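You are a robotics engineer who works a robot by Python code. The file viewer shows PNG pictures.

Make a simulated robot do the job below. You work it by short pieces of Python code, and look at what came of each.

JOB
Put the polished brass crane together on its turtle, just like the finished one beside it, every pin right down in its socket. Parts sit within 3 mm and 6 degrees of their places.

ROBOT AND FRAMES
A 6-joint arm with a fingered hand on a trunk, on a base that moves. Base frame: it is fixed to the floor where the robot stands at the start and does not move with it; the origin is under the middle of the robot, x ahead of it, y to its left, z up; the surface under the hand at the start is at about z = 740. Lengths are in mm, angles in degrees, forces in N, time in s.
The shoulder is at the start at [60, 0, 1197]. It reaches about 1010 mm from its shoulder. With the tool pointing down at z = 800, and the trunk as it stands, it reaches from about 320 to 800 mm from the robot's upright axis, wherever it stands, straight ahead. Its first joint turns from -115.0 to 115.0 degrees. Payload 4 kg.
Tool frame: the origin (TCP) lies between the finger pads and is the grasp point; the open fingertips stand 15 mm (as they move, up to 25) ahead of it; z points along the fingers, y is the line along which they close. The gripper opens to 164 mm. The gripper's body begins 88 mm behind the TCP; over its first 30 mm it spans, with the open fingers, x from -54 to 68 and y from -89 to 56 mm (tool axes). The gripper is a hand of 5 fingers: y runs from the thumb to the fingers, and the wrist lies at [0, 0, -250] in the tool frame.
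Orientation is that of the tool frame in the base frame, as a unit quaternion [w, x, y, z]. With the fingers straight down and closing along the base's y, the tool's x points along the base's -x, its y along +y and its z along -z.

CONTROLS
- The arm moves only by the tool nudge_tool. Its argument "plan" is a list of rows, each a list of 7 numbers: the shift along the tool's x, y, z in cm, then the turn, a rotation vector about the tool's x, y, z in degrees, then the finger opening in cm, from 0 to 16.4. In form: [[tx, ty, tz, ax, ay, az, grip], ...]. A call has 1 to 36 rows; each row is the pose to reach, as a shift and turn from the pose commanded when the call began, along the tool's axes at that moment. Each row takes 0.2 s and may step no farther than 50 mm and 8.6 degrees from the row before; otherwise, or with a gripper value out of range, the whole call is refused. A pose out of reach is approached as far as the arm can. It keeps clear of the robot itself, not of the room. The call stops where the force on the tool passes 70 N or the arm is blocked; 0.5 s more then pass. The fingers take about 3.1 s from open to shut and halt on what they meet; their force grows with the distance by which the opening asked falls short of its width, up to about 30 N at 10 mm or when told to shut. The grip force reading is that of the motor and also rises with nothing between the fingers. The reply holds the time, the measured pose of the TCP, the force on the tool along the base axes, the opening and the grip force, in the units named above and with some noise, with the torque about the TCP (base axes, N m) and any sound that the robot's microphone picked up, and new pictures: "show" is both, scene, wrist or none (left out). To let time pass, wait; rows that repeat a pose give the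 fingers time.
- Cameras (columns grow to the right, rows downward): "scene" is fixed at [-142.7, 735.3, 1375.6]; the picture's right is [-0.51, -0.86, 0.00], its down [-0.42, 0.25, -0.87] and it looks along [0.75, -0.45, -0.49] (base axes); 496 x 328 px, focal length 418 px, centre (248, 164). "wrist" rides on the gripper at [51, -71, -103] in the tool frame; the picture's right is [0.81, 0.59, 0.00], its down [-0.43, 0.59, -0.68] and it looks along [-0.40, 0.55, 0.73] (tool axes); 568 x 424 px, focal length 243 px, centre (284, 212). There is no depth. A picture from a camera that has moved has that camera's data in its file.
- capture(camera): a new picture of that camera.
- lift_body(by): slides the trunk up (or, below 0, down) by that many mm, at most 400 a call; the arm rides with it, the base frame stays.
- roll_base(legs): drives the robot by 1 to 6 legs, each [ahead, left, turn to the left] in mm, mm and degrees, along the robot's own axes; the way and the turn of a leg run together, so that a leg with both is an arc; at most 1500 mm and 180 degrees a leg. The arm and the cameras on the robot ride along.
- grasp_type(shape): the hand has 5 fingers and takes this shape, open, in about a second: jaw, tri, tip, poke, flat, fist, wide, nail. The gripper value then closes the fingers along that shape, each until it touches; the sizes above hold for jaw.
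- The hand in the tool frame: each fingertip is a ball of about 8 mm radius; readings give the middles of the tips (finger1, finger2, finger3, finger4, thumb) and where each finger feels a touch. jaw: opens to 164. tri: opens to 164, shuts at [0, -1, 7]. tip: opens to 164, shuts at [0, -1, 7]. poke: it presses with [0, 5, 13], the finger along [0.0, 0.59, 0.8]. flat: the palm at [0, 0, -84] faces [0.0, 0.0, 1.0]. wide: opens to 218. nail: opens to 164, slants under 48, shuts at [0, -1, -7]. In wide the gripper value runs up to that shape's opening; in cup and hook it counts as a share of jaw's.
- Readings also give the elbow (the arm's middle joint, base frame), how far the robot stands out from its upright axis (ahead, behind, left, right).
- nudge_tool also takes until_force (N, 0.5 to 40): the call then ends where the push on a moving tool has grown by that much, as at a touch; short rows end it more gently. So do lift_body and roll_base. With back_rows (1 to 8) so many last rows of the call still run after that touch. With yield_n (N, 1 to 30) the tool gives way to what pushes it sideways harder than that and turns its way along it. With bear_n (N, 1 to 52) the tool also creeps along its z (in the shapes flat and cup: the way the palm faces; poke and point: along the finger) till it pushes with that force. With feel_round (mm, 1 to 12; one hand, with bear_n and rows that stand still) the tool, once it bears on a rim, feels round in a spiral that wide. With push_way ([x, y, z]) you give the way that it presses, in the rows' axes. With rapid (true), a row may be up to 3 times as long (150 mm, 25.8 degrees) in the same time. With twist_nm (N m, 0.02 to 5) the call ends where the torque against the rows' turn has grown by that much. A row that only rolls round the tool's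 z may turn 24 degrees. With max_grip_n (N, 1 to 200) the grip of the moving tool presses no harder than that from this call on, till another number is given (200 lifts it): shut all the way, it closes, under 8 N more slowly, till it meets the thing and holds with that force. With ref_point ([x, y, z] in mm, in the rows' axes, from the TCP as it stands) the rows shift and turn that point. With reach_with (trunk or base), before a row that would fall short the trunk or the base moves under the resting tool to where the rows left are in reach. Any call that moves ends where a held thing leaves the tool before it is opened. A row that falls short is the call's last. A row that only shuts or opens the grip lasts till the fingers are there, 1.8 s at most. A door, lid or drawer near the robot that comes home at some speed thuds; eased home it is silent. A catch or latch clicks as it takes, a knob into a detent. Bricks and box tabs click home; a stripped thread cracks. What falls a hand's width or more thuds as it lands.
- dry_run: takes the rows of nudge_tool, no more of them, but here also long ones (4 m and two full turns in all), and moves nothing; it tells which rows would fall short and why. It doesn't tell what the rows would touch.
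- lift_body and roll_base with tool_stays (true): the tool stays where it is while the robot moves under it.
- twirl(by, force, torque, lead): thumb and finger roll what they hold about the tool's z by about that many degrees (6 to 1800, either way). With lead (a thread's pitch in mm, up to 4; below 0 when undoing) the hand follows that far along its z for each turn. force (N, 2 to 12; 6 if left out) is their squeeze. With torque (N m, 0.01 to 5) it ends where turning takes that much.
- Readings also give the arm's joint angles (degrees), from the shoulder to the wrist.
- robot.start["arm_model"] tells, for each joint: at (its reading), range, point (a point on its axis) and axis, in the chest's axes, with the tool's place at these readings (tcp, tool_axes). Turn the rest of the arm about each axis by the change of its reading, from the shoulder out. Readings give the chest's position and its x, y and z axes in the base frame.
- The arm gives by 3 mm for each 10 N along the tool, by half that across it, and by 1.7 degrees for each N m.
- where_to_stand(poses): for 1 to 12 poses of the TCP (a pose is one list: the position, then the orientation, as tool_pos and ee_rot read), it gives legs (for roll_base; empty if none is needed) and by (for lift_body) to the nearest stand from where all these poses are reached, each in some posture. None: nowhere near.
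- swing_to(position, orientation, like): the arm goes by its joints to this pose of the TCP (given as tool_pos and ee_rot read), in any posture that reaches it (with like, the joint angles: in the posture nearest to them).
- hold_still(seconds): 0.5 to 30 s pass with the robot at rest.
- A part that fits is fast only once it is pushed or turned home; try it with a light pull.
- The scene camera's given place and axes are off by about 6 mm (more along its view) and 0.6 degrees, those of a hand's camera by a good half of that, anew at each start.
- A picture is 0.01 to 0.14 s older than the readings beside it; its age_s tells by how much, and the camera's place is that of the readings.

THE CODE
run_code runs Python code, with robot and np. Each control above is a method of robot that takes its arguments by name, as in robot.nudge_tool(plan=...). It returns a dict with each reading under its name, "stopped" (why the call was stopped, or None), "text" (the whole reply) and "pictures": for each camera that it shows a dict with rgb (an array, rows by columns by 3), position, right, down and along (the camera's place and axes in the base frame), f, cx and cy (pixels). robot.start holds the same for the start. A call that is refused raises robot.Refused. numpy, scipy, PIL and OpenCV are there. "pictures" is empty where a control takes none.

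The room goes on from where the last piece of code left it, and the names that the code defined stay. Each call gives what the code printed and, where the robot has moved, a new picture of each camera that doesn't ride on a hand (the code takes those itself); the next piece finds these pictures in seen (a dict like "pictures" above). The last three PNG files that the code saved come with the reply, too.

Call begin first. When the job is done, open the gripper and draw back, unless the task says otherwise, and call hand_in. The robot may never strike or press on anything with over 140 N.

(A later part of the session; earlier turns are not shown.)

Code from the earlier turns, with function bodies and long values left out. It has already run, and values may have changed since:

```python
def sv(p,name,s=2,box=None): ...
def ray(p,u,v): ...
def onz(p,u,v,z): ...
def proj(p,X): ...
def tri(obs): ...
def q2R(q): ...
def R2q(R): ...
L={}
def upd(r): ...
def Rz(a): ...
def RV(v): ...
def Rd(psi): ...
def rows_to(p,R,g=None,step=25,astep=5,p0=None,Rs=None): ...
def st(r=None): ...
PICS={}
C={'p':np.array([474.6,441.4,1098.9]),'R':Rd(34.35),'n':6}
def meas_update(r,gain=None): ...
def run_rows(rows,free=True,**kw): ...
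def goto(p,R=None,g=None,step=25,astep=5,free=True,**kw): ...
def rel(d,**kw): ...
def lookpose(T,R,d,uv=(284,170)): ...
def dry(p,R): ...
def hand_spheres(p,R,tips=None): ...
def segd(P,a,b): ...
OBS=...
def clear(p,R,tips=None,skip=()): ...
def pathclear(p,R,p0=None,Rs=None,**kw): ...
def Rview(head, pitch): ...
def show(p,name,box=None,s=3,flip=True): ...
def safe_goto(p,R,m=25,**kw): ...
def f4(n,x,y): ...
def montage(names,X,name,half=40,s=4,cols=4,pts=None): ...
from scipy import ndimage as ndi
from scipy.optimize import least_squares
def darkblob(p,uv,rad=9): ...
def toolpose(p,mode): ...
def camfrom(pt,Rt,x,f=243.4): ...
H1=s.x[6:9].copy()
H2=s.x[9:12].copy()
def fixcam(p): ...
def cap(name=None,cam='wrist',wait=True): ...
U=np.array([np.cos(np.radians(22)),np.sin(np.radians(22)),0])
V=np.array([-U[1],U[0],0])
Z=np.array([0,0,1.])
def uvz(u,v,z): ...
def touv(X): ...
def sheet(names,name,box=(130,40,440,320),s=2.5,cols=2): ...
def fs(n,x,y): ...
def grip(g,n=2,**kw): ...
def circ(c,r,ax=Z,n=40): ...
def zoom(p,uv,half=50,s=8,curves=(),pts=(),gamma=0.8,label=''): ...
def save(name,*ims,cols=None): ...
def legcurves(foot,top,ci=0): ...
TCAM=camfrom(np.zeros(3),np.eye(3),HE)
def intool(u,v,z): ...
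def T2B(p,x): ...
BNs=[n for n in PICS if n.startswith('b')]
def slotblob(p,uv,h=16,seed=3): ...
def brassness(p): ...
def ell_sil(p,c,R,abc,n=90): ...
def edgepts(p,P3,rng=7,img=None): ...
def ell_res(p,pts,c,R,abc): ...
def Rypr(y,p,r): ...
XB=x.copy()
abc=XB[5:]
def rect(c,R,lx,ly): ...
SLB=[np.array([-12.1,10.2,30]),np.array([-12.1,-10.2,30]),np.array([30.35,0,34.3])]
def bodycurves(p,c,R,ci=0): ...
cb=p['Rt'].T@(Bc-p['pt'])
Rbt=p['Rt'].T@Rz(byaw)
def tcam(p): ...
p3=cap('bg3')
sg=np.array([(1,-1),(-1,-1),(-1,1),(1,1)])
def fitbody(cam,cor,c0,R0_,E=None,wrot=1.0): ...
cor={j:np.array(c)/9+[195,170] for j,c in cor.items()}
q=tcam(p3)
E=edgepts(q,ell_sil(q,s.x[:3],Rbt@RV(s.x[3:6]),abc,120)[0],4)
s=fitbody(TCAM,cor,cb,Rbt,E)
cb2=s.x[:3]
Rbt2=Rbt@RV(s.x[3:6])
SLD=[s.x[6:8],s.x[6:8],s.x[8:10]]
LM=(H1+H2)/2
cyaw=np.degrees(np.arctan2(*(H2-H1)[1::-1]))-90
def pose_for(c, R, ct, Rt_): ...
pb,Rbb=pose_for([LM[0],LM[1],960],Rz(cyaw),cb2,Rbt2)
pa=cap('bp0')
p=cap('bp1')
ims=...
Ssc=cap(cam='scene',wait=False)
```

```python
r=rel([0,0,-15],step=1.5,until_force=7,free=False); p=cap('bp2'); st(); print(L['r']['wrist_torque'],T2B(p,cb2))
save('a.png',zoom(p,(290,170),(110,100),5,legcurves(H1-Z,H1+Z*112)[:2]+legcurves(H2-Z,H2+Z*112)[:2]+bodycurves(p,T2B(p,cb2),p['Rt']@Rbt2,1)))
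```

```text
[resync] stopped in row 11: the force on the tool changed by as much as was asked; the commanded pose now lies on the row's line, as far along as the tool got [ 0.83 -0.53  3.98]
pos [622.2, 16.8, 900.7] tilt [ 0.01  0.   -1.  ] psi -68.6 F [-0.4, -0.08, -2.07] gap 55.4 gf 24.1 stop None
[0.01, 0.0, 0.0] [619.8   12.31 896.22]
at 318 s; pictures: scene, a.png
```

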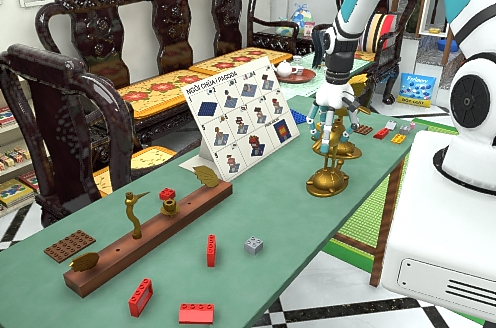

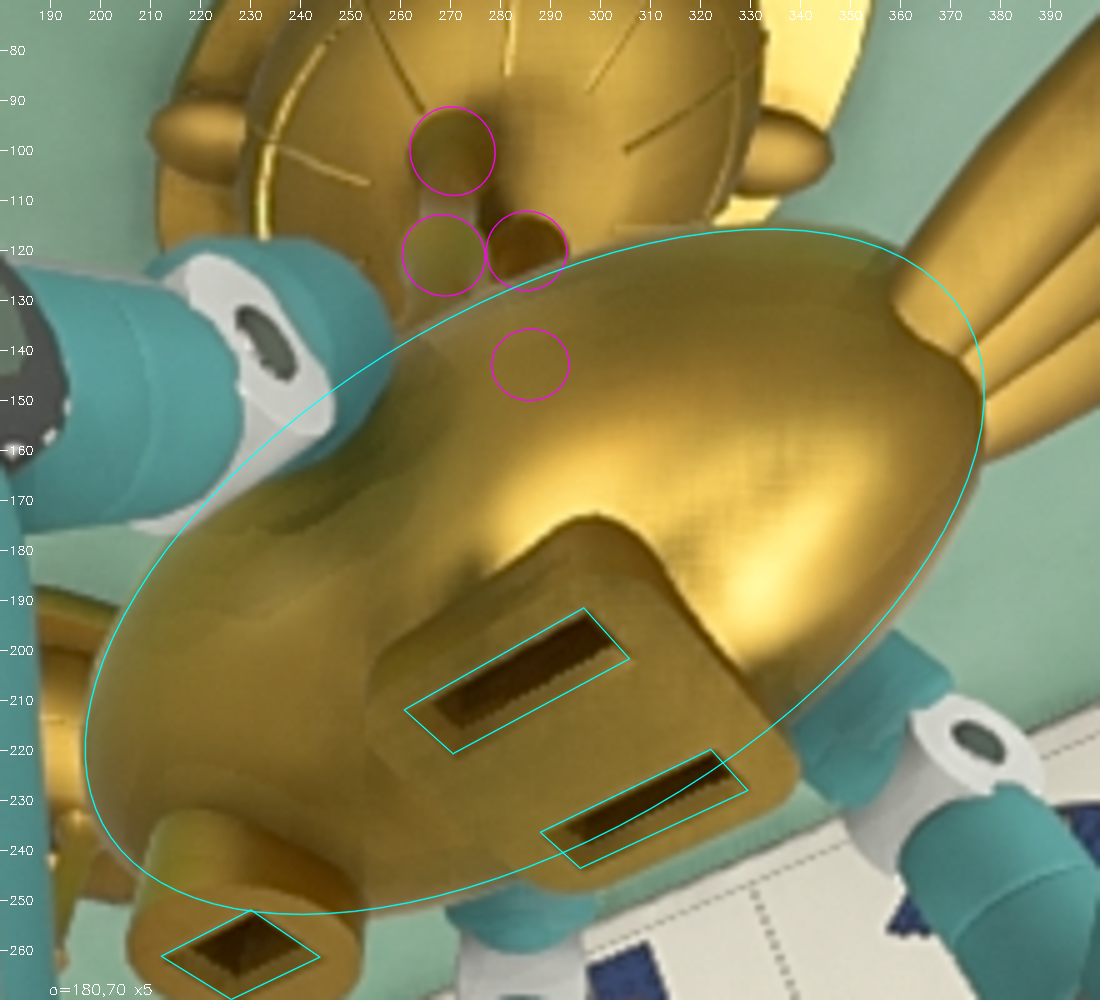

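```python
for k in range(3):
    r=rel([0,0,-1],step=1,free=False); upd(robot.hold_still(seconds=0.5)); st()
    if L['r']['mean force'][2]>6: break
fz=L['r']['mean force'][2]; rel([0,0,fz*0.3],step=1,free=False); upd(robot.hold_still(seconds=0.5)); st()
grip(6.2,3); grip(9.0,3); p=cap('bp3'); st(); print(L['r'].get('touch'))
rel([0,0,30],step=6,until_force=3); rel([0,0,45],step=10,until_force=3); p2=cap('bp4'); st()
Bc=np.array([LM[0],LM[1],894.5]); Rb=Rz(cyaw)
save('a.png',*[zoom(q,proj(q,Bc),(100,90),4,legcurves(H1-Z,H1+Z*112)[:2]+legcurves(H2-Z,H2+Z*112)[:2]+bodycurves(q,Bc,Rb,1)) for q in(p,p2)])
```

```text
pos [621.7, 18.3, 900.5] tilt [ 0.01  0.   -1.  ] psi -68.6 F [0.04, -0.02, -0.85] gap 55.4 gf 23.7 stop None
pos [623.1, 17.4, 900.9] tilt [ 0.01  0.   -1.  ] psi -68.6 F [-0.56, 0.74, 2.48] gap 55.4 gf 24.0 stop None
pos [623.3, 17.7, 900.7] tilt [ 0.01  0.   -1.  ] psi -68.6 F [-0.67, 0.35, 4.88] gap 55.4 gf 24.2 stop None
pos [623.0, 17.7, 900.9] tilt [ 0.01  0.   -1.  ] psi -68.6 F [-0.13, 0.0, 0.03] gap 55.8 gf 23.4 stop None
pos [623.2, 17.8, 901.2] tilt [ 0.01  0.   -1.  ] psi -68.6 F [0.07, -0.11, 0.05] gap 89.4 gf 0.0 stop None
None
pos [622.8, 18.1, 972.7] tilt [ 0.01  0.   -1.  ] psi -68.6 F [0.45, -0.36, 0.18] gap 89.4 gf 0.1 stop None
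at 331 s; pictures: scene, a.png
```

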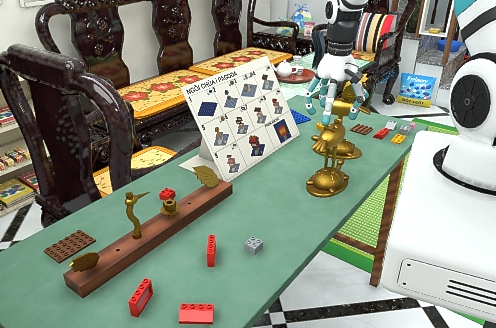

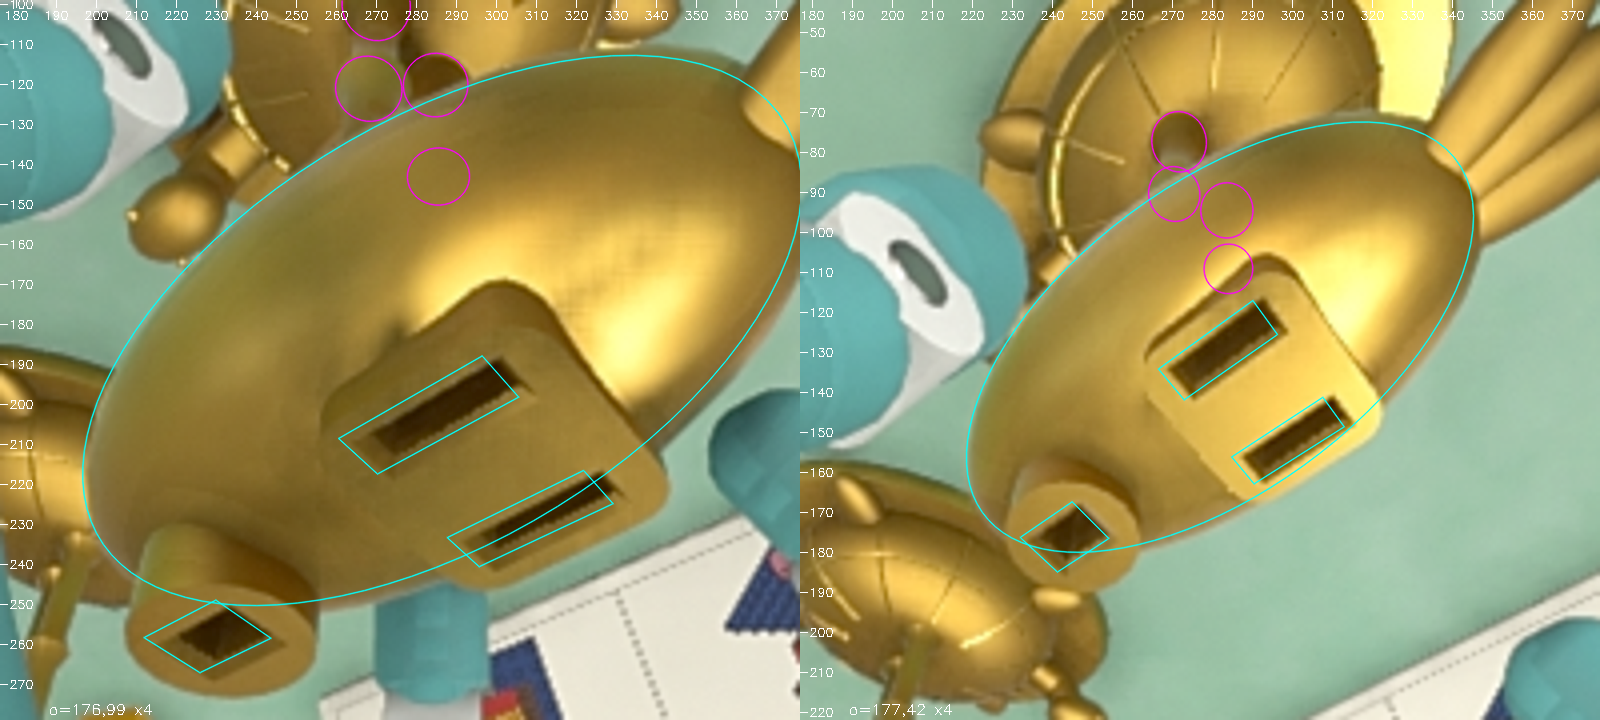

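```python
del OBS['body']; OBS['mybody']=(Bc+Rb@[35,0,5],Bc+Rb@[-75,0,-3],32)
grip(16.4,3)
i=0
for head,pitch,T,d,uv in [(-14,0,Bc+Z*30,200,(284,140)),(40,0,Bc+Z*30,200,(284,140)),(100,0,Bc+Z*30,210,(284,140)),(22,28,Bc-Z*20,290,(284,150)),(-68,0,Bc+Z*30,200,(284,140)),(-120,0,Bc+Z*30,210,(284,130))]:
    R=Rview(head,pitch); p=lookpose(T,R,d,uv)
    try:
        safe_goto(p,R,m=15); cap('m%d'%i); print(i,p)
    except Exception as e: print(i,p,str(e)[:100])
    i+=1
MN=[n for n in PICS if n.startswith('m')]
save('a.png',*[zoom(PICS[n],proj(PICS[n],Bc+Z*20),(80,70),3,bodycurves(PICS[n],Bc,Rb,1),label=n) for n in MN],cols=3)
```

```text
0 [ 618.53   12.92 1000.75]
1 [ 618.59   12.42 1000.75]
2 [ 619.85    7.85 1009.73]
3 [511.95 -30.48 985.29]
4 [ 618.89   13.26 1000.75]
5 [ 618.01   10.83 1013.05]
at 355 s; pictures: scene, a.png
```

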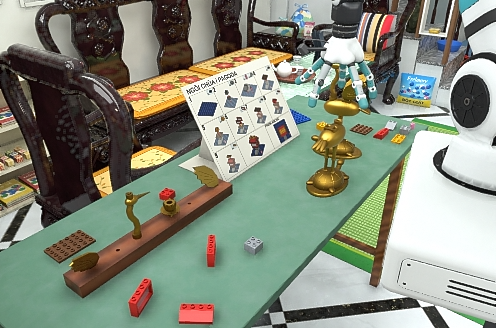

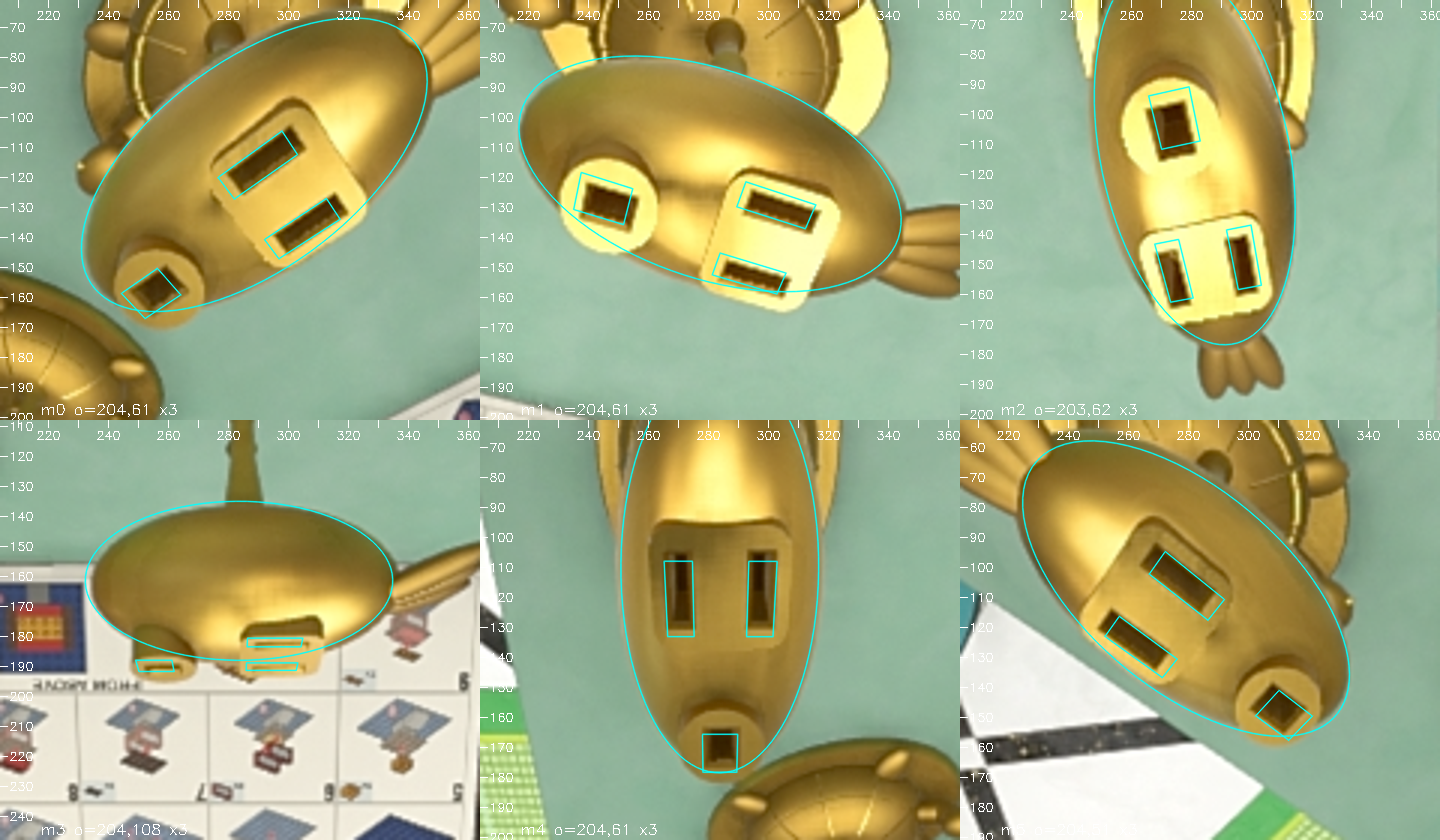

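```python
def rectfit(p,c,R,d,rng=3.5):
    # edge points of a dark rectangular slot: outermost dark->bright transition along each side's normal
    g=p['rgb'].astype(np.float32); g=g[...,0]+g[...,1]; P=rect(c,R,*d); w=proj(p,P); cen=w[:4].mean(0); out=[]
    for k in range(4):
        a,b=w[k],w[k+1]; n=np.array([(b-a)[1],-(b-a)[0]]); n/=np.linalg.norm(n)
        if n@((a+b)/2-cen)<0: n=-n
        ss=np.arange(-rng,rng+.01,0.125); prof=0
        for t in np.linspace(0.25,0.75,7):
            q=a+(b-a)*t+np.outer(ss,n); prof=prof+ndi.map_coordinates(g,[q[:,1]-.5,q[:,0]-.5],order=3)/7
        dp=np.gradient(np.log(prof+30)); pk=[i for i in range(1,len(ss)-1) if dp[i]>dp[i-1] and dp[i]>=dp[i+1] and dp[i]>0.3*dp.max()]
        if pk: out.append((k,(a+b)/2+n*ss[pk[-1]]))
    return out
def fit_body_world(names,x0,slots=(0,1,2),its=3,ell=True):
    x=x0.copy()
    for it in range(its):
        R=Rypr(*x[3:6]); O=[]; E={}
        for n in names:
            p=PICS[n]
            if ell:
                P3,_=ell_sil(p,x[:3],R,abc,120); e=edgepts(p,P3,4); w=proj(p,P3); ok=P3[:,2]>x[2]-17
                E[n]=np.array([a for a in e if ok[np.argmin(np.linalg.norm(w-a,axis=1))]])
            if abs(p['along'][2])<0.5: continue
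            for j in slots: O+=[(p,j,k,q) for k,q in rectfit(p,x[:3]+R@SLB[j],R,SLD[j],3.5 if it==0 else 2)]
        def res(x):
            R=Rypr(*x[3:6]); out=[]
            for p,j,k,q in O:
                w=proj(p,rect(x[:3]+R@SLB[j],R,*SLD[j])[k:k+2]); t=w[1]-w[0]; out.append(2*((q-w[0])[0]*t[1]-(q-w[0])[1]*t[0])/np.linalg.norm(t))
            return np.concatenate([out]+[ell_res(PICS[n],E[n],x[:3],R,abc) for n in E if len(E[n])])
        s=least_squares(res,x,loss='cauchy',f_scale=0.7); x=s.x
    print(x,'med',np.median(np.abs(s.fun)),len(O),len(s.fun)); return x
XM=fit_body_world(MN+['bp4'],np.r_[Bc+Rb@[-1.5,0,0],cyaw,0,0]); print(Rb.T@(XM[:3]-Bc))
XT=fit_body_world(BNs,np.r_[XB[:3],XB[3],0,0])
RM=Rypr(*XM[3:6])
save('a.png',*[zoom(PICS[n],proj(PICS[n],Bc+Z*20),(80,70),3,bodycurves(PICS[n],XM[:3],RM,1),label=n) for n in MN],cols=3)
```

```text
[618.89  14.66 895.19 -67.96  -0.88  -0.22] med 0.4628393778352994 72 469
[-1.85  0.57  0.69]
[689.92 158.76 759.33 109.23  -0.06   0.11] med 0.25281168421952327 60 601
at 355 s; pictures: a.png
```

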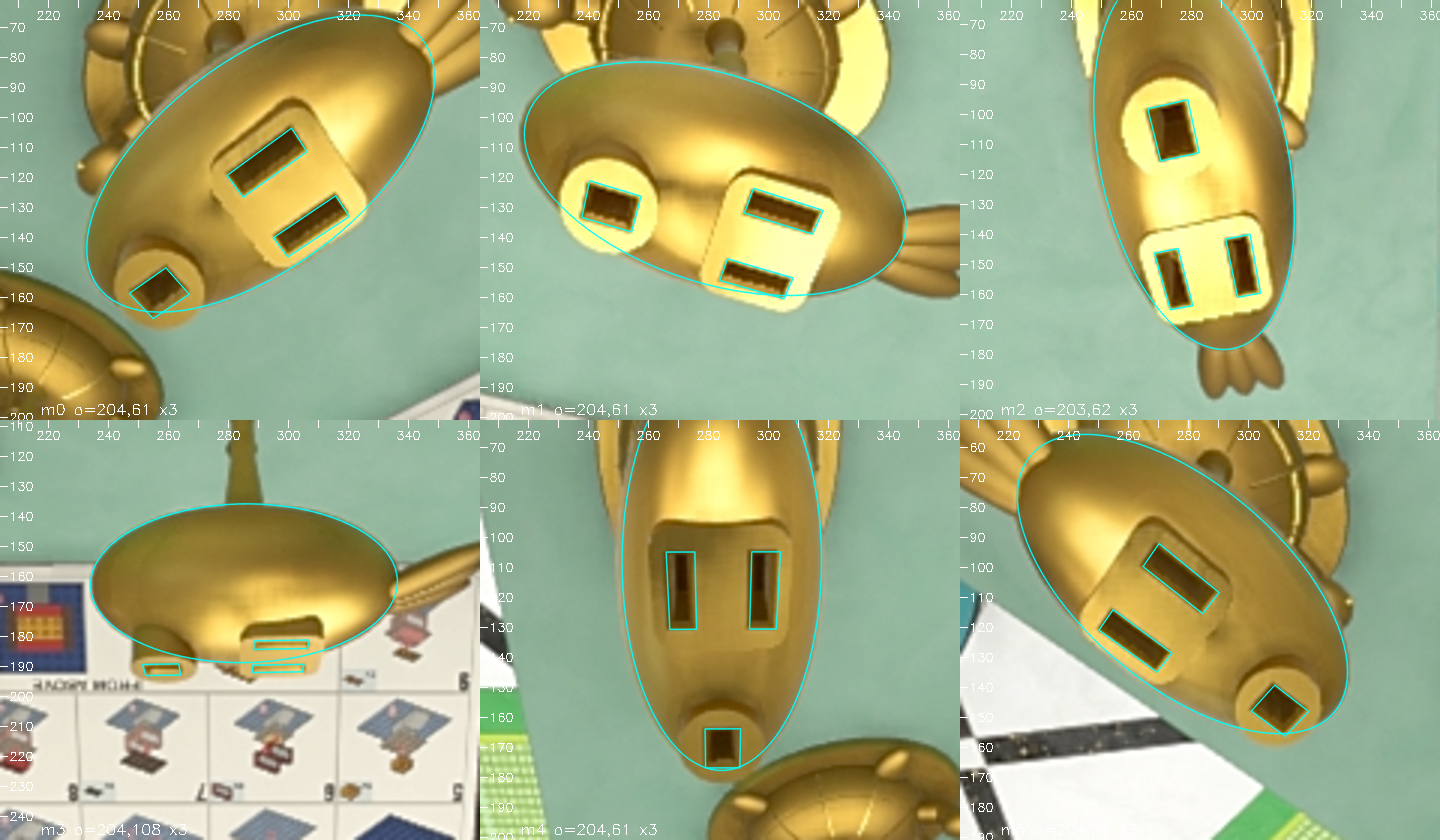

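```python
safe_goto([640,150,1030],Rview(-14,0),m=15)
for i,(head,pitch,T,d,uv) in enumerate([(22,15,uvz(808,40,805),215,(284,190)),(-40,0,uvz(808,40,805),230,(284,150)),(90,0,uvz(808,40,805),230,(284,150))]):
    R=Rview(head,pitch); p=lookpose(T,R,d,uv)
    try:
        safe_goto(p,R,m=15); cap('wa%d'%i); print(i,p)
    except Exception as e: print(i,p,str(e)[:100])
T=uvz(810,45,808)
WA=[n for n in PICS if n.startswith('wa')]
save('a.png',*[zoom(PICS[n],proj(PICS[n],T),(50,58),7,label=n) for n in (WA+['k0'])],cols=2)
```

```text
0 [679.29 317.65 858.95]
1 [717.71 353.66 904.19]
2 [734.13 318.22 904.19] clearance ('card_l', -10)
at 367 s; pictures: scene, a.png
```

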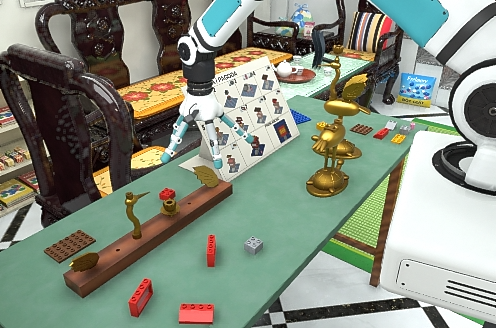

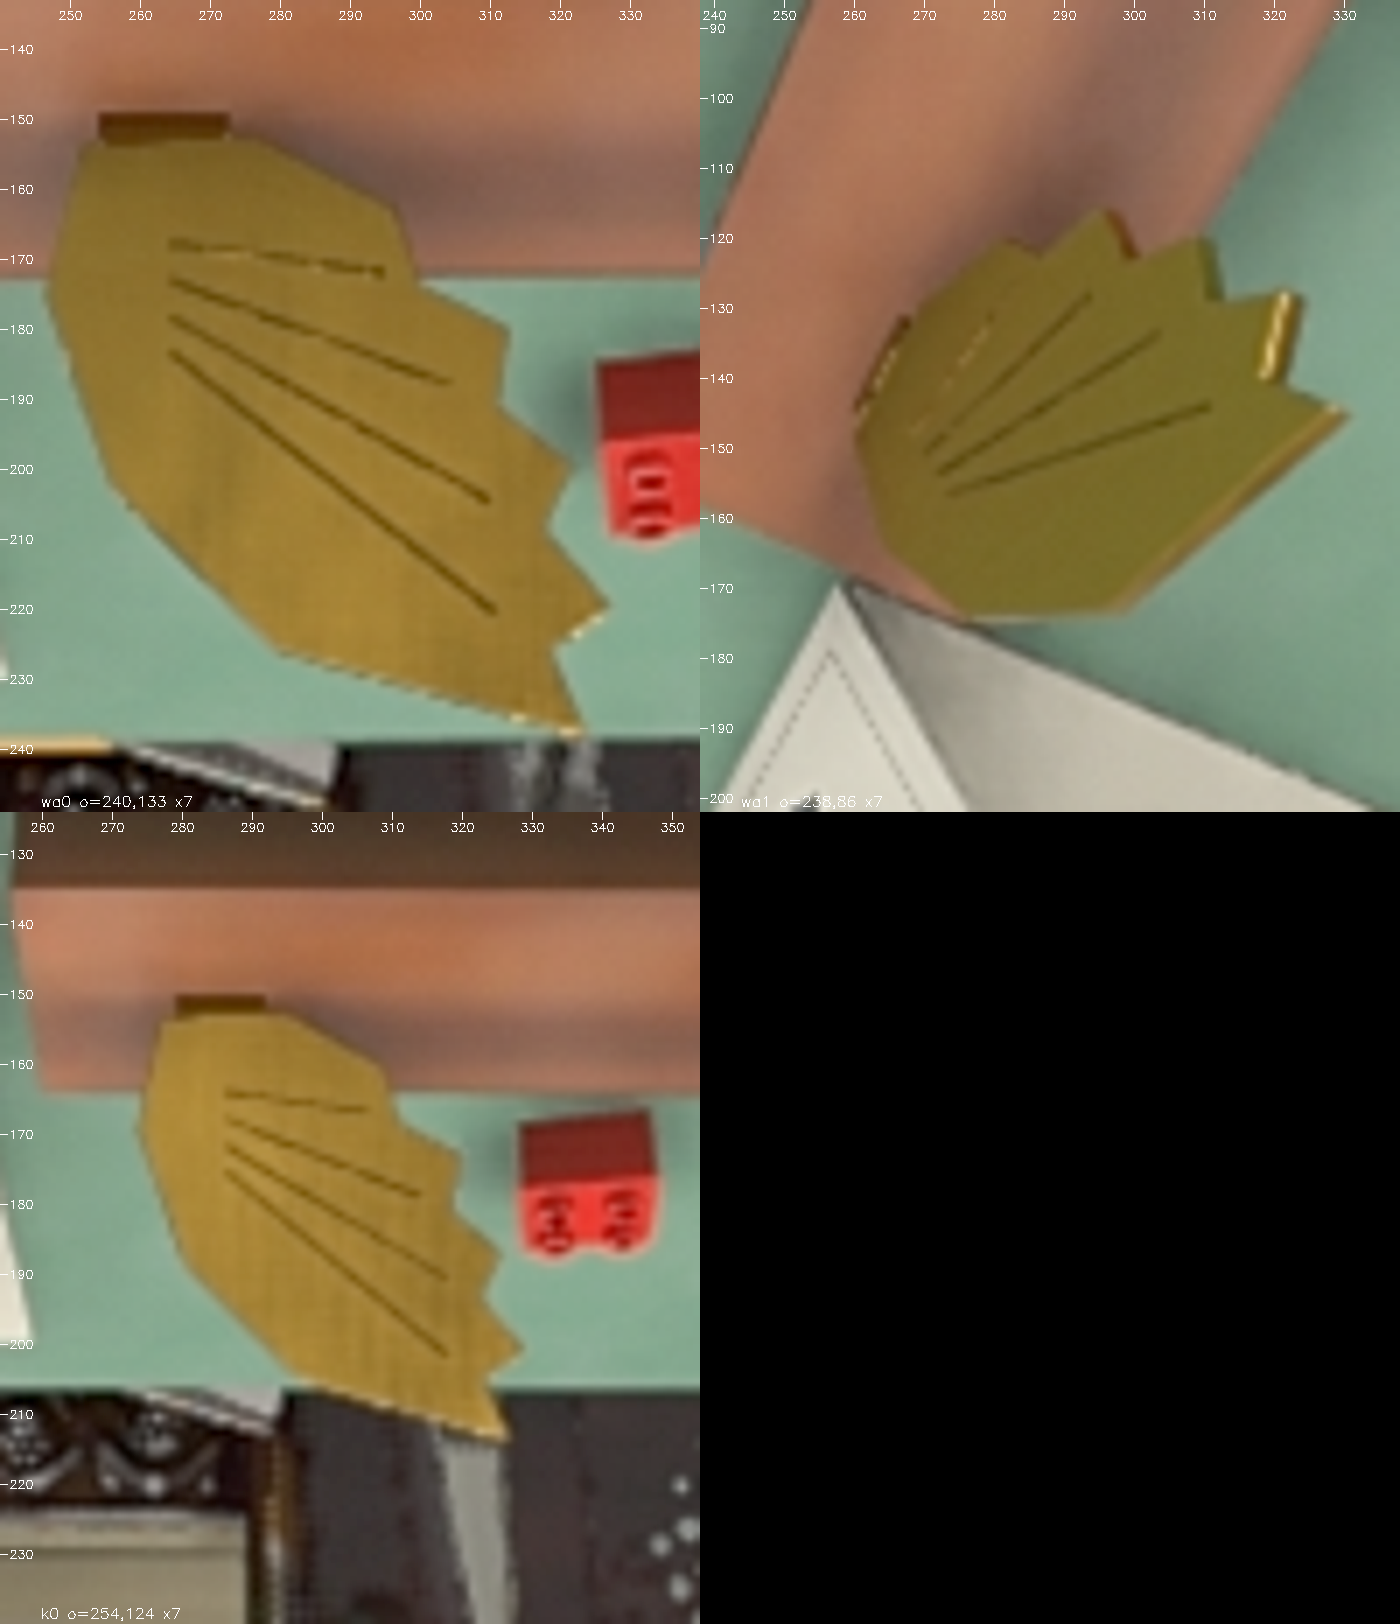

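```python
w0=np.array([(82,148),(46,288),(108,486),(279,652),(585,733),(553,647),(611,603),(546,529),(572,467),(497,404),(512,330),(418,284),(395,204),(259,136),(169,280),(452,384),(169,316),(491,502),(169,352),(497,613)])/7+[240,133]
w1=(np.array([(856,430),(881,545),(962,617),(1113,604),(1335,403),(1266,380),(1284,289),(1208,301),(1196,236),(1128,260),(1101,210),(1034,256),(1000,240),(922,313),(925,455),(1090,293),(938,475),(1162,331),(947,496),(1213,405)])-[700,0])/7+[238,86]
w2=(np.array([(161,1021),(136,1128),(182,1270),(292,1381),(509,1437),(485,1378),(524,1349),(481,1297),(502,1254),(452,1209),(463,1156),(400,1123),(385,1065),(290,1014),(225,1116),(422,1196),(225,1144),(448,1279),(225,1170),(448,1358)])-[0,812])/7+[254,124]
WP=[]
for a,b,c in zip(w0,w1,w2):
    X,e=tri([(PICS['wa0'],*a),(PICS['wa1'],*b),(PICS['k0'],*c)]); WP.append(touv(X)); print(touv(X),np.abs(e).max())
WP=np.array(WP); co=np.linalg.lstsq(np.c_[np.ones(len(WP)),WP[:,1]-22,WP[:,2]-772],WP[:,0],rcond=None)[0]; print(co,np.degrees(np.arctan(co[1:])))
for a,b,c in [((98,114),(854,405),(176,997)),((231,113),(900,316),(266,995))]:
    X,e=tri([(PICS['wa0'],*(np.array(a)/7+[240,133])),(PICS['wa1'],*((np.array(b)-[700,0])/7+[238,86])),(PICS['k0'],*((np.array(c)-[0,812])/7+[254,124]))]); print(touv(X),e)
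```

```text
[795.94  11.82 775.95] 1.9
[803.37   7.06 793.75] 0.9
[812.73  15.51 817.5 ] 1.4
[823.22  36.11 834.85] 1.8
[827.2   74.39 844.45] 1.3
[822.79  70.14 834.89] 0.7
[820.77  77.57 829.79] 1.3
[816.94  69.71 821.23] 1.2
[813.76  73.29 814.11] 1.1
[810.42  64.28 806.58] 1.5
[806.15  65.95 798.3 ] 0.7
[802.97  54.52 793.16] 1.4
[799.6   51.49 783.17] 0.6
[796.11  34.1  774.71] 0.6
[802.92  22.69 792.25] 1.1
[808.57  58.42 805.04] 0.9
[805.    22.79 796.58] 1.0
[814.96  63.2  818.54] 1.1
[806.51  22.82 801.11] 1.0
[820.55  63.37 831.56] 0.9
[793.93   0.02   0.44] [ 1.09 23.86]
[794.32  13.95 771.99] [array([ 1.3, -0.8]), array([-0.1,  1.3]), array([-0., -0.])]
[794.32  30.37 771.86] [array([ 0.5, -0.8]), array([0.1, 0.8]), array([0.1, 0.2])]
at 367 s; pictures: none, as the robot has not moved
```

```python
OBS['card_top']=(uvz(961,-35,1003),uvz(961,-450,1003),5); OBS['card_l']=(uvz(811,-33,743),uvz(961,-35,1003),3)
OBS['card_m']=(uvz(886,-45,873),uvz(886,-440,873),12); OBS['card_b']=(uvz(840,-45,793),uvz(840,-440,793),12)
grip(3.0,3)
lean=24.0
RwA=RV(V*lean)@Rd(-68+1.0*0)
pinch=uvz(793.9+0.445*34+0.1+1.6,29,806)
pA=pinch-RwA@np.array([0,-1,7]); print(touv(pA))
for k in OBS:
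    P,r_=hand_spheres(pA,RwA); a,b,q_=OBS[k]; dd=(segd(P,a,b)-r_-q_).min()
    if dd<40: print(k,round(dd))
print(dry(pA,RwA)); print(dry(pA-RwA[:,2]*70,RwA)); print(dry(pA+Z*40,RwA))
```

```text
[814.49  29.   811.99]
card_top 32
card_l 18
card_m 22
rackbar 18
wA -15
cup 29
card_b 36
would fall short: row 1 (row 1: joint 5 at its end (1 is at the shoulder); short by 18.0 mm and 6.0 degrees; no clear posture reaches the last pose from here; it does with the base 100.0 mm ahead and 0.0 to the left; it does with the tool turned by [6.0, -14.0, 0.0] degrees about the base axes; with reach_with the robot looks for a place from which the rows are in reach)
fingertips at the last pose, as now bent (base frame): [[676.0, 424.0, 835.0], [753.0, 349.0, 799.0], [762.0, 325.0, 798.0], [759.0, 219.0, 834.0], [723.0, 323.0, 816.0]]
would fall short: row 1 (row 1: joint 5 at its end (1 is at the shoulder); short by 20.0 mm and 11.0 degrees; no clear posture reaches the last pose from here; it does with the base 100.0 mm ahead and 0.0 to the left; it does with the tool turned by [26.0, -12.0, -9.0] degrees about the base axes; with reach_with the robot looks for a place from which the rows are in reach)
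fingertips at the last pose, as now bent (base frame): [[703.0, 434.0, 899.0], [779.0, 360.0, 863.0], [789.0, 335.0, 862.0], [785.0, 229.0, 898.0], [750.0, 334.0, 880.0]]
would fall short: row 1 (row 1: joint 5 at its end (1 is at the shoulder); short by 13.0 mm and 7.0 degrees; no clear posture reaches the last pose from here; it does with the base 100.0 mm ahead and 0.0 to the left; it does with the tool turned by [6.0, -14.0, 0.0] degrees about the base axes; with reach_with the robot looks for a place from which the rows are in reach)
fingertips at the last pose, as now bent (base frame): [[676.0, 424.0, 875.0], [753.0, 349.0, 839.0], [762.0, 325.0, 838.0], [759.0, 219.0, 874.0], [723.0, 323.0, 856.0]]
at 370 s; pictures: scene
```

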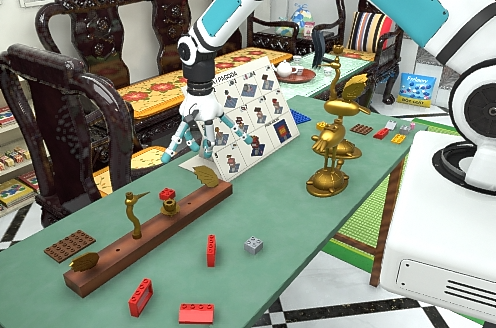

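```python
def arm(p,R,base=None,head=None,zc=None):
    b=L['r']['robot x, y, heading']; ch=L['r']['chest position']
    base=np.array(ch[:2]) if base is None else np.array(base); head=b[2] if head is None else head; zc=ch[2] if zc is None else zc
    S=np.r_[base+58.6*np.array([np.cos(np.radians(head)),np.sin(np.radians(head))]),zc]
    Wc=np.array(p)-250*R[:,2]; d=Wc-S; r=np.hypot(*d[:2]); D=np.hypot(r,d[2]); L1,L2=355,406
    if D>L1+L2: return ('far',round(D))
    a=np.arctan2(d[2],r)-np.arccos((L2**2+D**2-L1**2)/(2*L2*D))-np.radians(5.5)
    f=np.r_[d[:2]/r*np.cos(a),np.sin(a)]; return round(D),round(np.degrees(np.arccos(f@R[:,2])))
print(arm(C['p'],C['R']),L['r']['joint angles'])
b0=np.array(L['r']['chest position']); print(touv(b0))
for du in(0,50,80,110):
  for dz in(0,60,120):
    b=(b0+U*du)[:2]; print(du,dz,[arm(p,RwA,b,zc=1197+dz) for p in(pA,pA-RwA[:,2]*50,pA+Z*50)])
slotA=XM[:3]+RM@SLB[0]; slotB=XM[:3]+RM@SLB[1]; print(touv(slotA),touv(slotB))
pA2=pA-uvz(796,22.2,772)+slotA
for du in(0,80):
  for dz in(0,60,120,200):
    b=(b0+U*du)[:2]; print('place',du,dz,[arm(p,RwA,b,zc=1197+dz) for p in(pA2,pA2+Z*60)],[arm(p,RV(-V*22)@Rd(-68),b,zc=1197+dz) for p in(pA2-U*57,pA2-U*57+Z*60)])
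```

```text
(627, 49) [19.5, 50.4, 0.0, 80.6, -0.2, 48.9, 18.9]
[ 120.05  123.63 1197.5 ]
0 0 [('far', 763), ('far', 775), (754, 93)]
0 60 [('far', 777), ('far', 786), ('far', 765)]
0 120 [('far', 796), ('far', 801), ('far', 780)]
50 0 [(715, 77), (726, 83), (705, 79)]
50 60 [(730, 76), (737, 81), (717, 77)]
50 120 [(750, 78), (754, 83), (733, 76)]
80 0 [(686, 71), (696, 77), (676, 74)]
80 60 [(702, 69), (709, 74), (688, 71)]
80 120 [(723, 69), (725, 73), (705, 69)]
110 0 [(657, 66), (667, 72), (647, 69)]
110 60 [(674, 64), (680, 69), (659, 66)]
110 120 [(695, 62), (697, 67), (677, 63)]
[ 589.62 -205.68  924.97] [ 569.22 -205.7   925.04]
place 0 0 [(629, 74), (632, 79)] [(437, 26), (441, 33)]
place 0 60 [(632, 69), (629, 74)] [(441, 21), (437, 26)]
place 0 120 [(641, 64), (632, 69)] [(453, 18), (441, 21)]
place 0 200 [(661, 60), (645, 63)] [(480, 17), (459, 17)]
place 80 0 [(563, 66), (566, 72)] [(390, 27), (395, 34)]
place 80 60 [(567, 60), (563, 66)] [(395, 22), (390, 27)]
place 80 120 [(576, 55), (567, 60)] [(408, 19), (395, 22)]
place 80 200 [(599, 51), (581, 54)] [(439, 19), (415, 19)]
at 370 s; pictures: none, as the robot has not moved
```

```python
grip(16.4,3)
safe_goto(uvz(680,100,1000),Rview(-40,0),m=15)
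safe_goto(uvz(600,120,980),Rview(-130,10),m=15); p=cap('self'); show(p,'a.png',None,2.5)
Ssc=cap(cam='scene',wait=False); sv(Ssc,'b.png',2.5)
```

```text
at 380 s; pictures: scene, a.png, b.png
```

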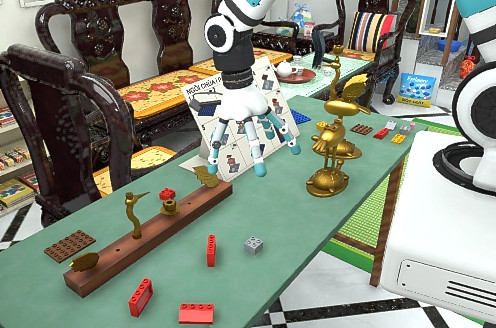

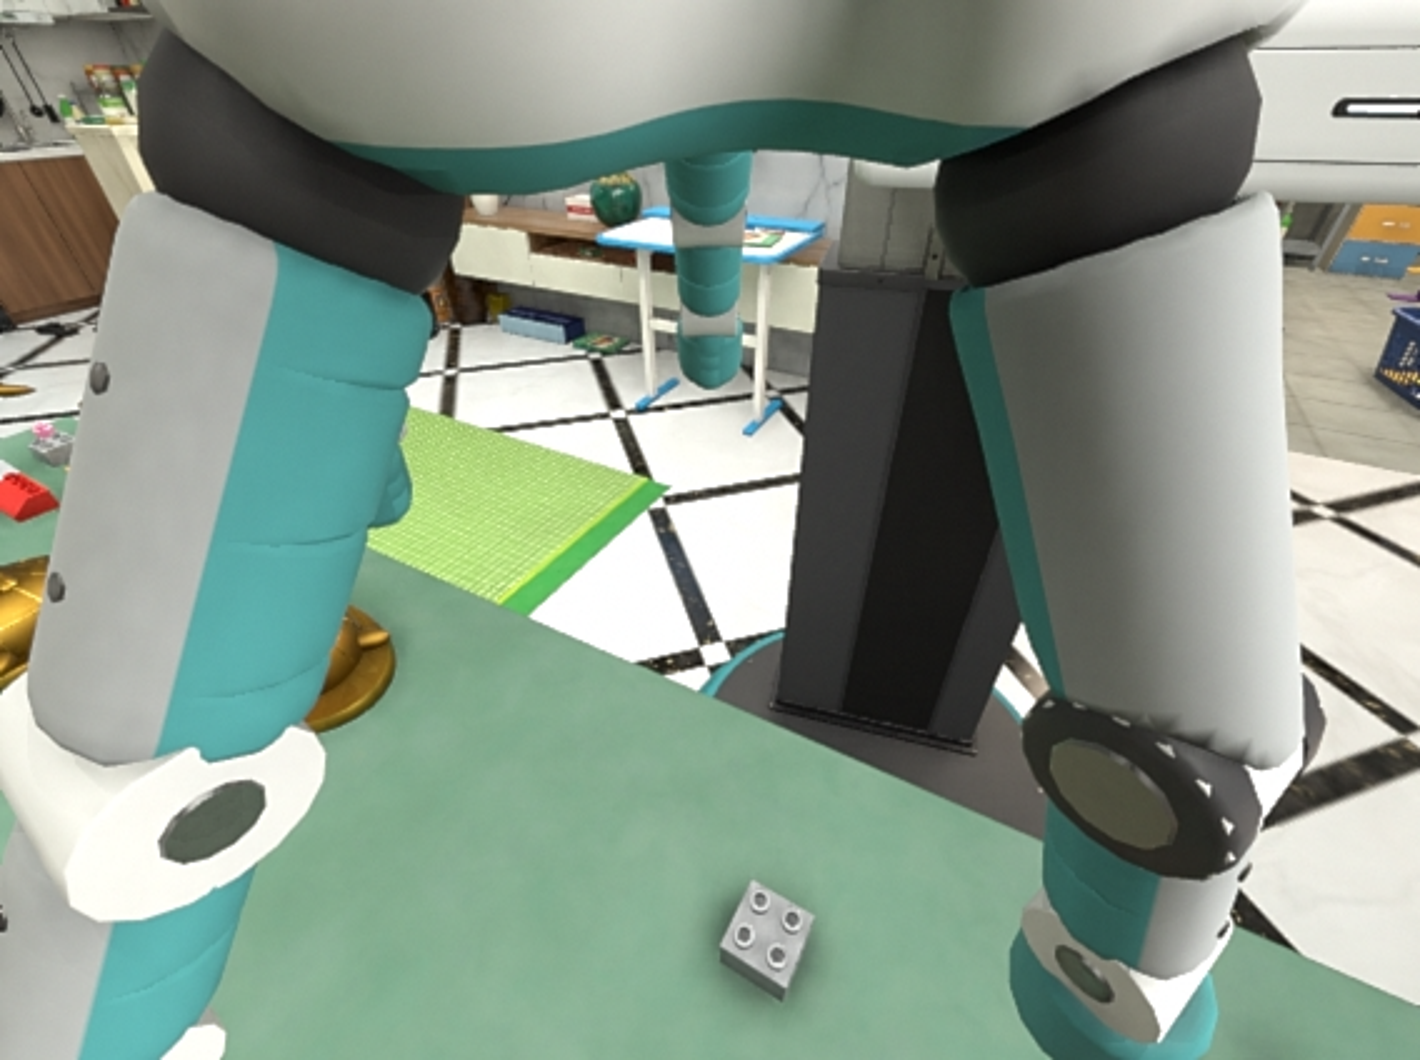

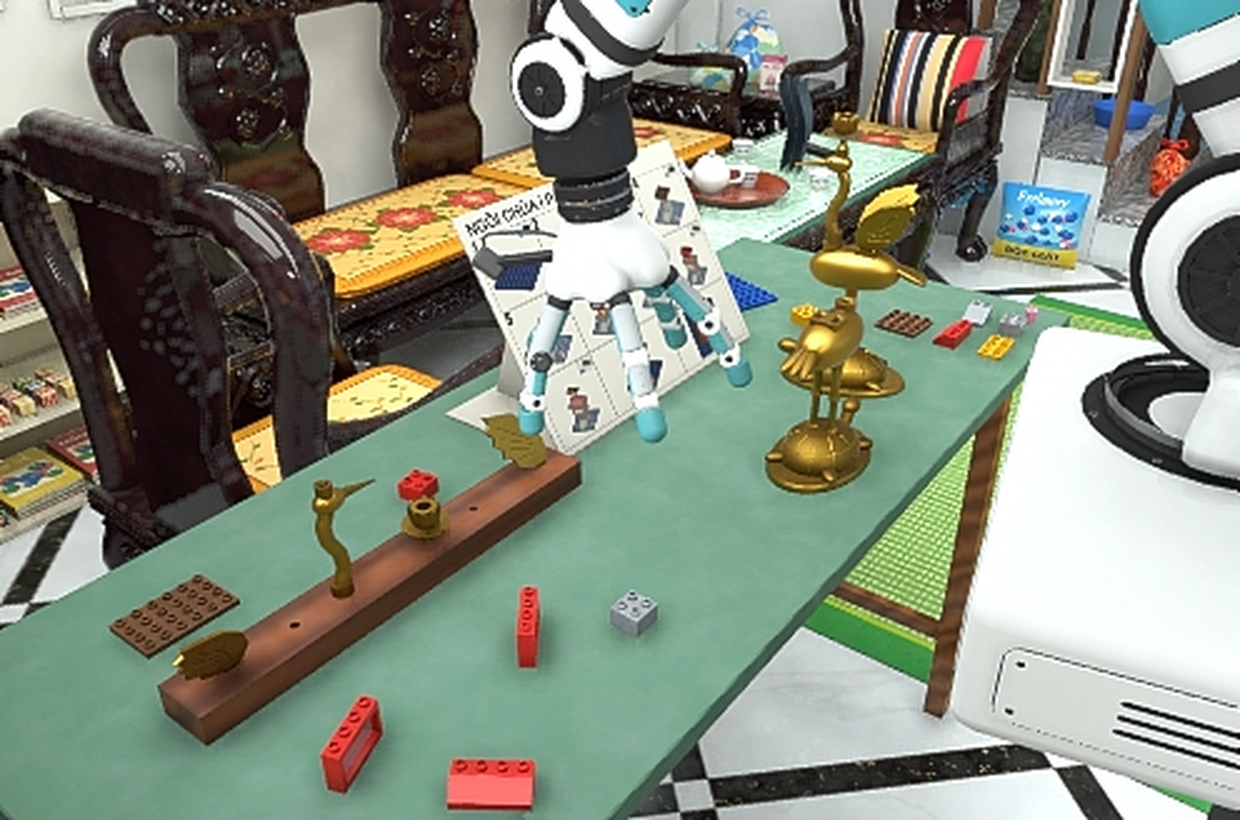

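```python
safe_goto(uvz(620,130,980),Rd(-68),m=15)
def resync(r):
    upd(r); C['p']=L['p'].copy(); C['R']=L['R'].copy(); C['n']=1
resync(robot.lift_body(by=50)); resync(robot.roll_base(legs=[[75,-55,0]])); st(); print(L['r']['robot x, y, heading'],touv(np.array(L['r']['chest position'])))
grip(3.0,3)
pre=pA-RwA[:,2]*75
print(dry(pA,RwA)[:40],dry(pre,RwA)[:40],arm(pA,RwA),arm(pre,RwA))
mid=uvz(770,60,940); print(pathclear(mid,RwA),pathclear(pre,RwA,p0=mid,Rs=RwA))
```

```text
pos [619.6, 352.2, 1029.2] tilt [ 0.  0. -1.] psi -68.1 F [-0.3, 0.5, -0.2] gap 163.6 gf 0.0 stop None
[157.1, 153.5, 34.5] [ 205.39   88.72 1245.8 ]
every row is in reach
fingertips at the  every row is in reach
fingertips at the  (690, 68) (702, 76)
('wA', 72) ('wA', 19)
at 391 s; pictures: scene
```

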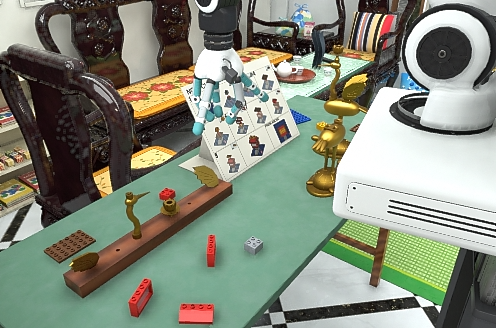

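```python
goto(mid,RwA,step=20,astep=4); goto(pre,RwA,step=10,until_force=4); p=cap('wa3'); st(); print(L['r']['joint angles'])
WO=np.array([uvz(*w) for w in WP]); WOl=np.vstack([WO[:14],WO[:1]])
tabl=np.array([uvz(794.3,14,776),uvz(794.3,14,772),uvz(794.3,30.4,772),uvz(794.3,30.4,776)])
save('a.png',zoom(p,(284,170),(110,90),6,[WOl,tabl]))
```

```text
pos [771.6, 344.2, 878.6] tilt [-0.38 -0.15 -0.91] psi -68.3 F [0.03, 0.06, -0.14] gap 29.4 gf 0.0 stop None
[18.4, 70.1, 0.0, 58.3, -2.2, 75.6, -4.8]
at 398 s; pictures: scene, a.png
```

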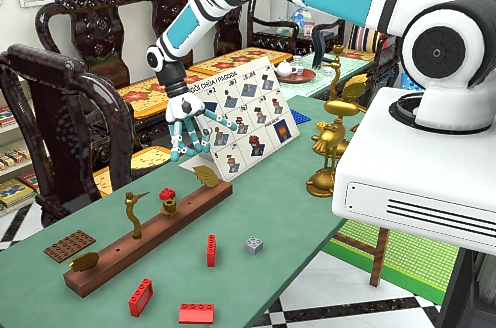

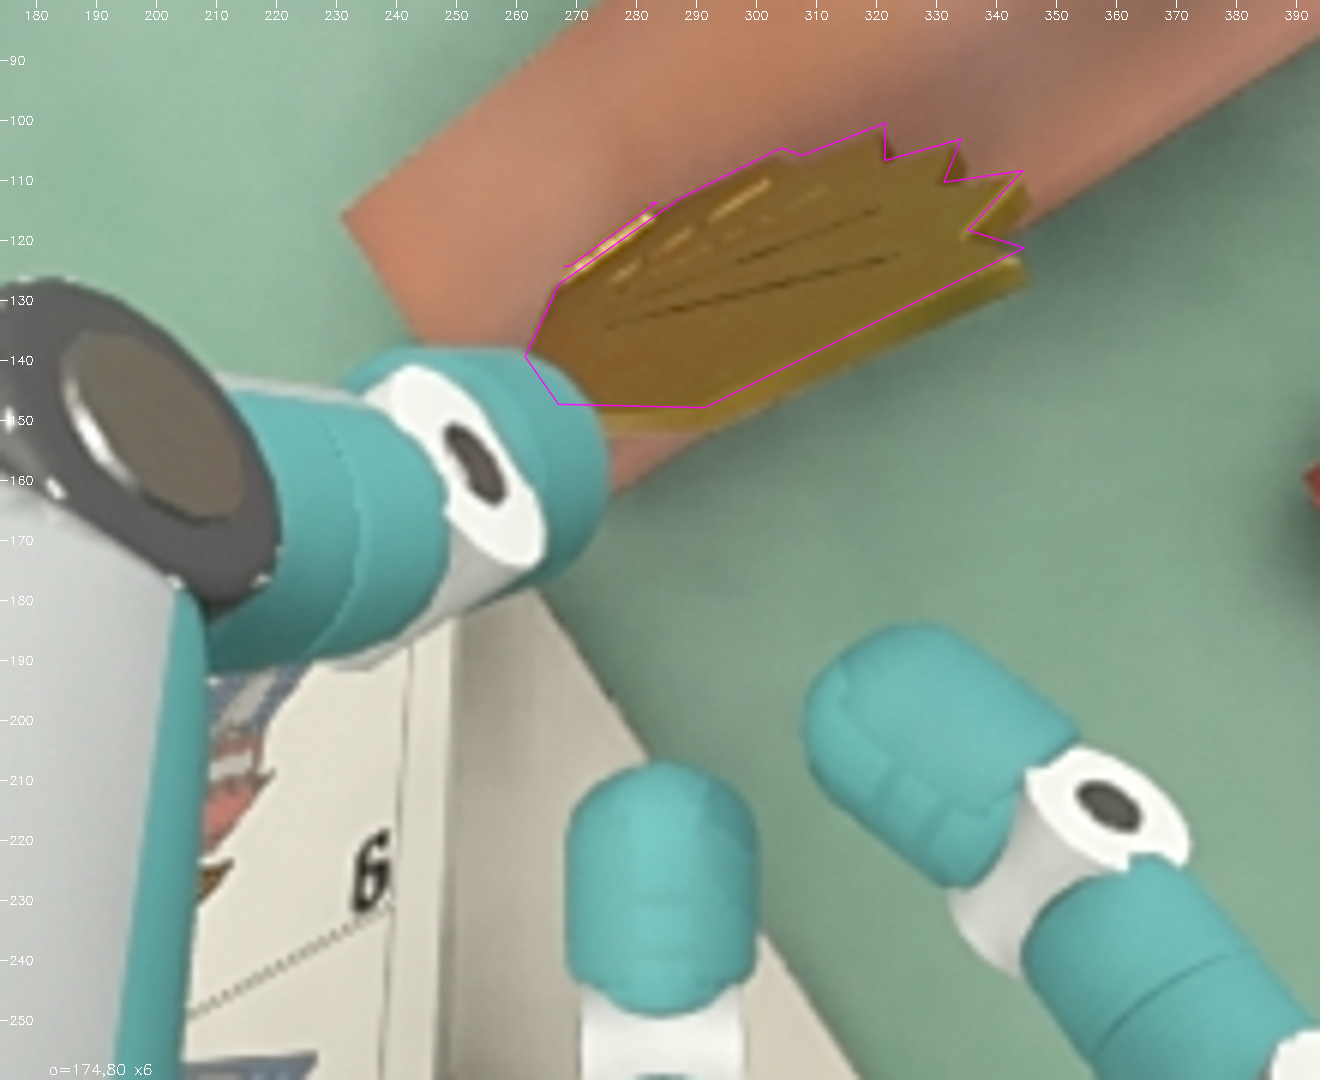

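```python
RwA2=RwA@RV([0,-12,0]); pinch=uvz(793.9+0.445*34+0.1+1.9,29,806); pA=pinch-RwA2@np.array([0,-1,7])
tipsq=[[101,-33,0],[6,9,7],[-6,9,7],[-101,-33,0],[0,-10,7]]
for tp in(None,tipsq):
    P,r_=hand_spheres(pA,RwA2,tp)
    print({k:round((segd(P,a,b)-r_-q_).min()) for k,(a,b,q_) in OBS.items() if (segd(P,a,b)-r_-q_).min()<45}, touv(P[7]))
print(arm(pA,RwA2),dry(pA,RwA2)[:30])
goto(pA-RwA[:,2]*65,RwA2,step=10,astep=3); goto(pA,RwA2,step=5,until_force=3); p=cap('wa4'); st(); print(L['r'].get('touch'))
save('a.png',zoom(p,(310,190),(110,90),6,[WOl,tabl]))
```

```text
{'card_l': 35, 'card_m': 42, 'rackbar': 16, 'wA': -13, 'cup': 21, 'card_b': 40} [775.94 143.77 816.18]
{'card_l': 39, 'card_m': 43, 'rackbar': 17, 'wA': -25, 'cup': 32} [776.04 129.25 806.09]
(684, 67) every row is in reach
fingerti
pos [743.0, 332.7, 811.5] tilt [-0.29 -0.34 -0.9 ] psi -67.8 F [0.24, 0.07, 0.29] gap 29.4 gf 0.1 stop None
None
at 403 s; pictures: scene, a.png
```

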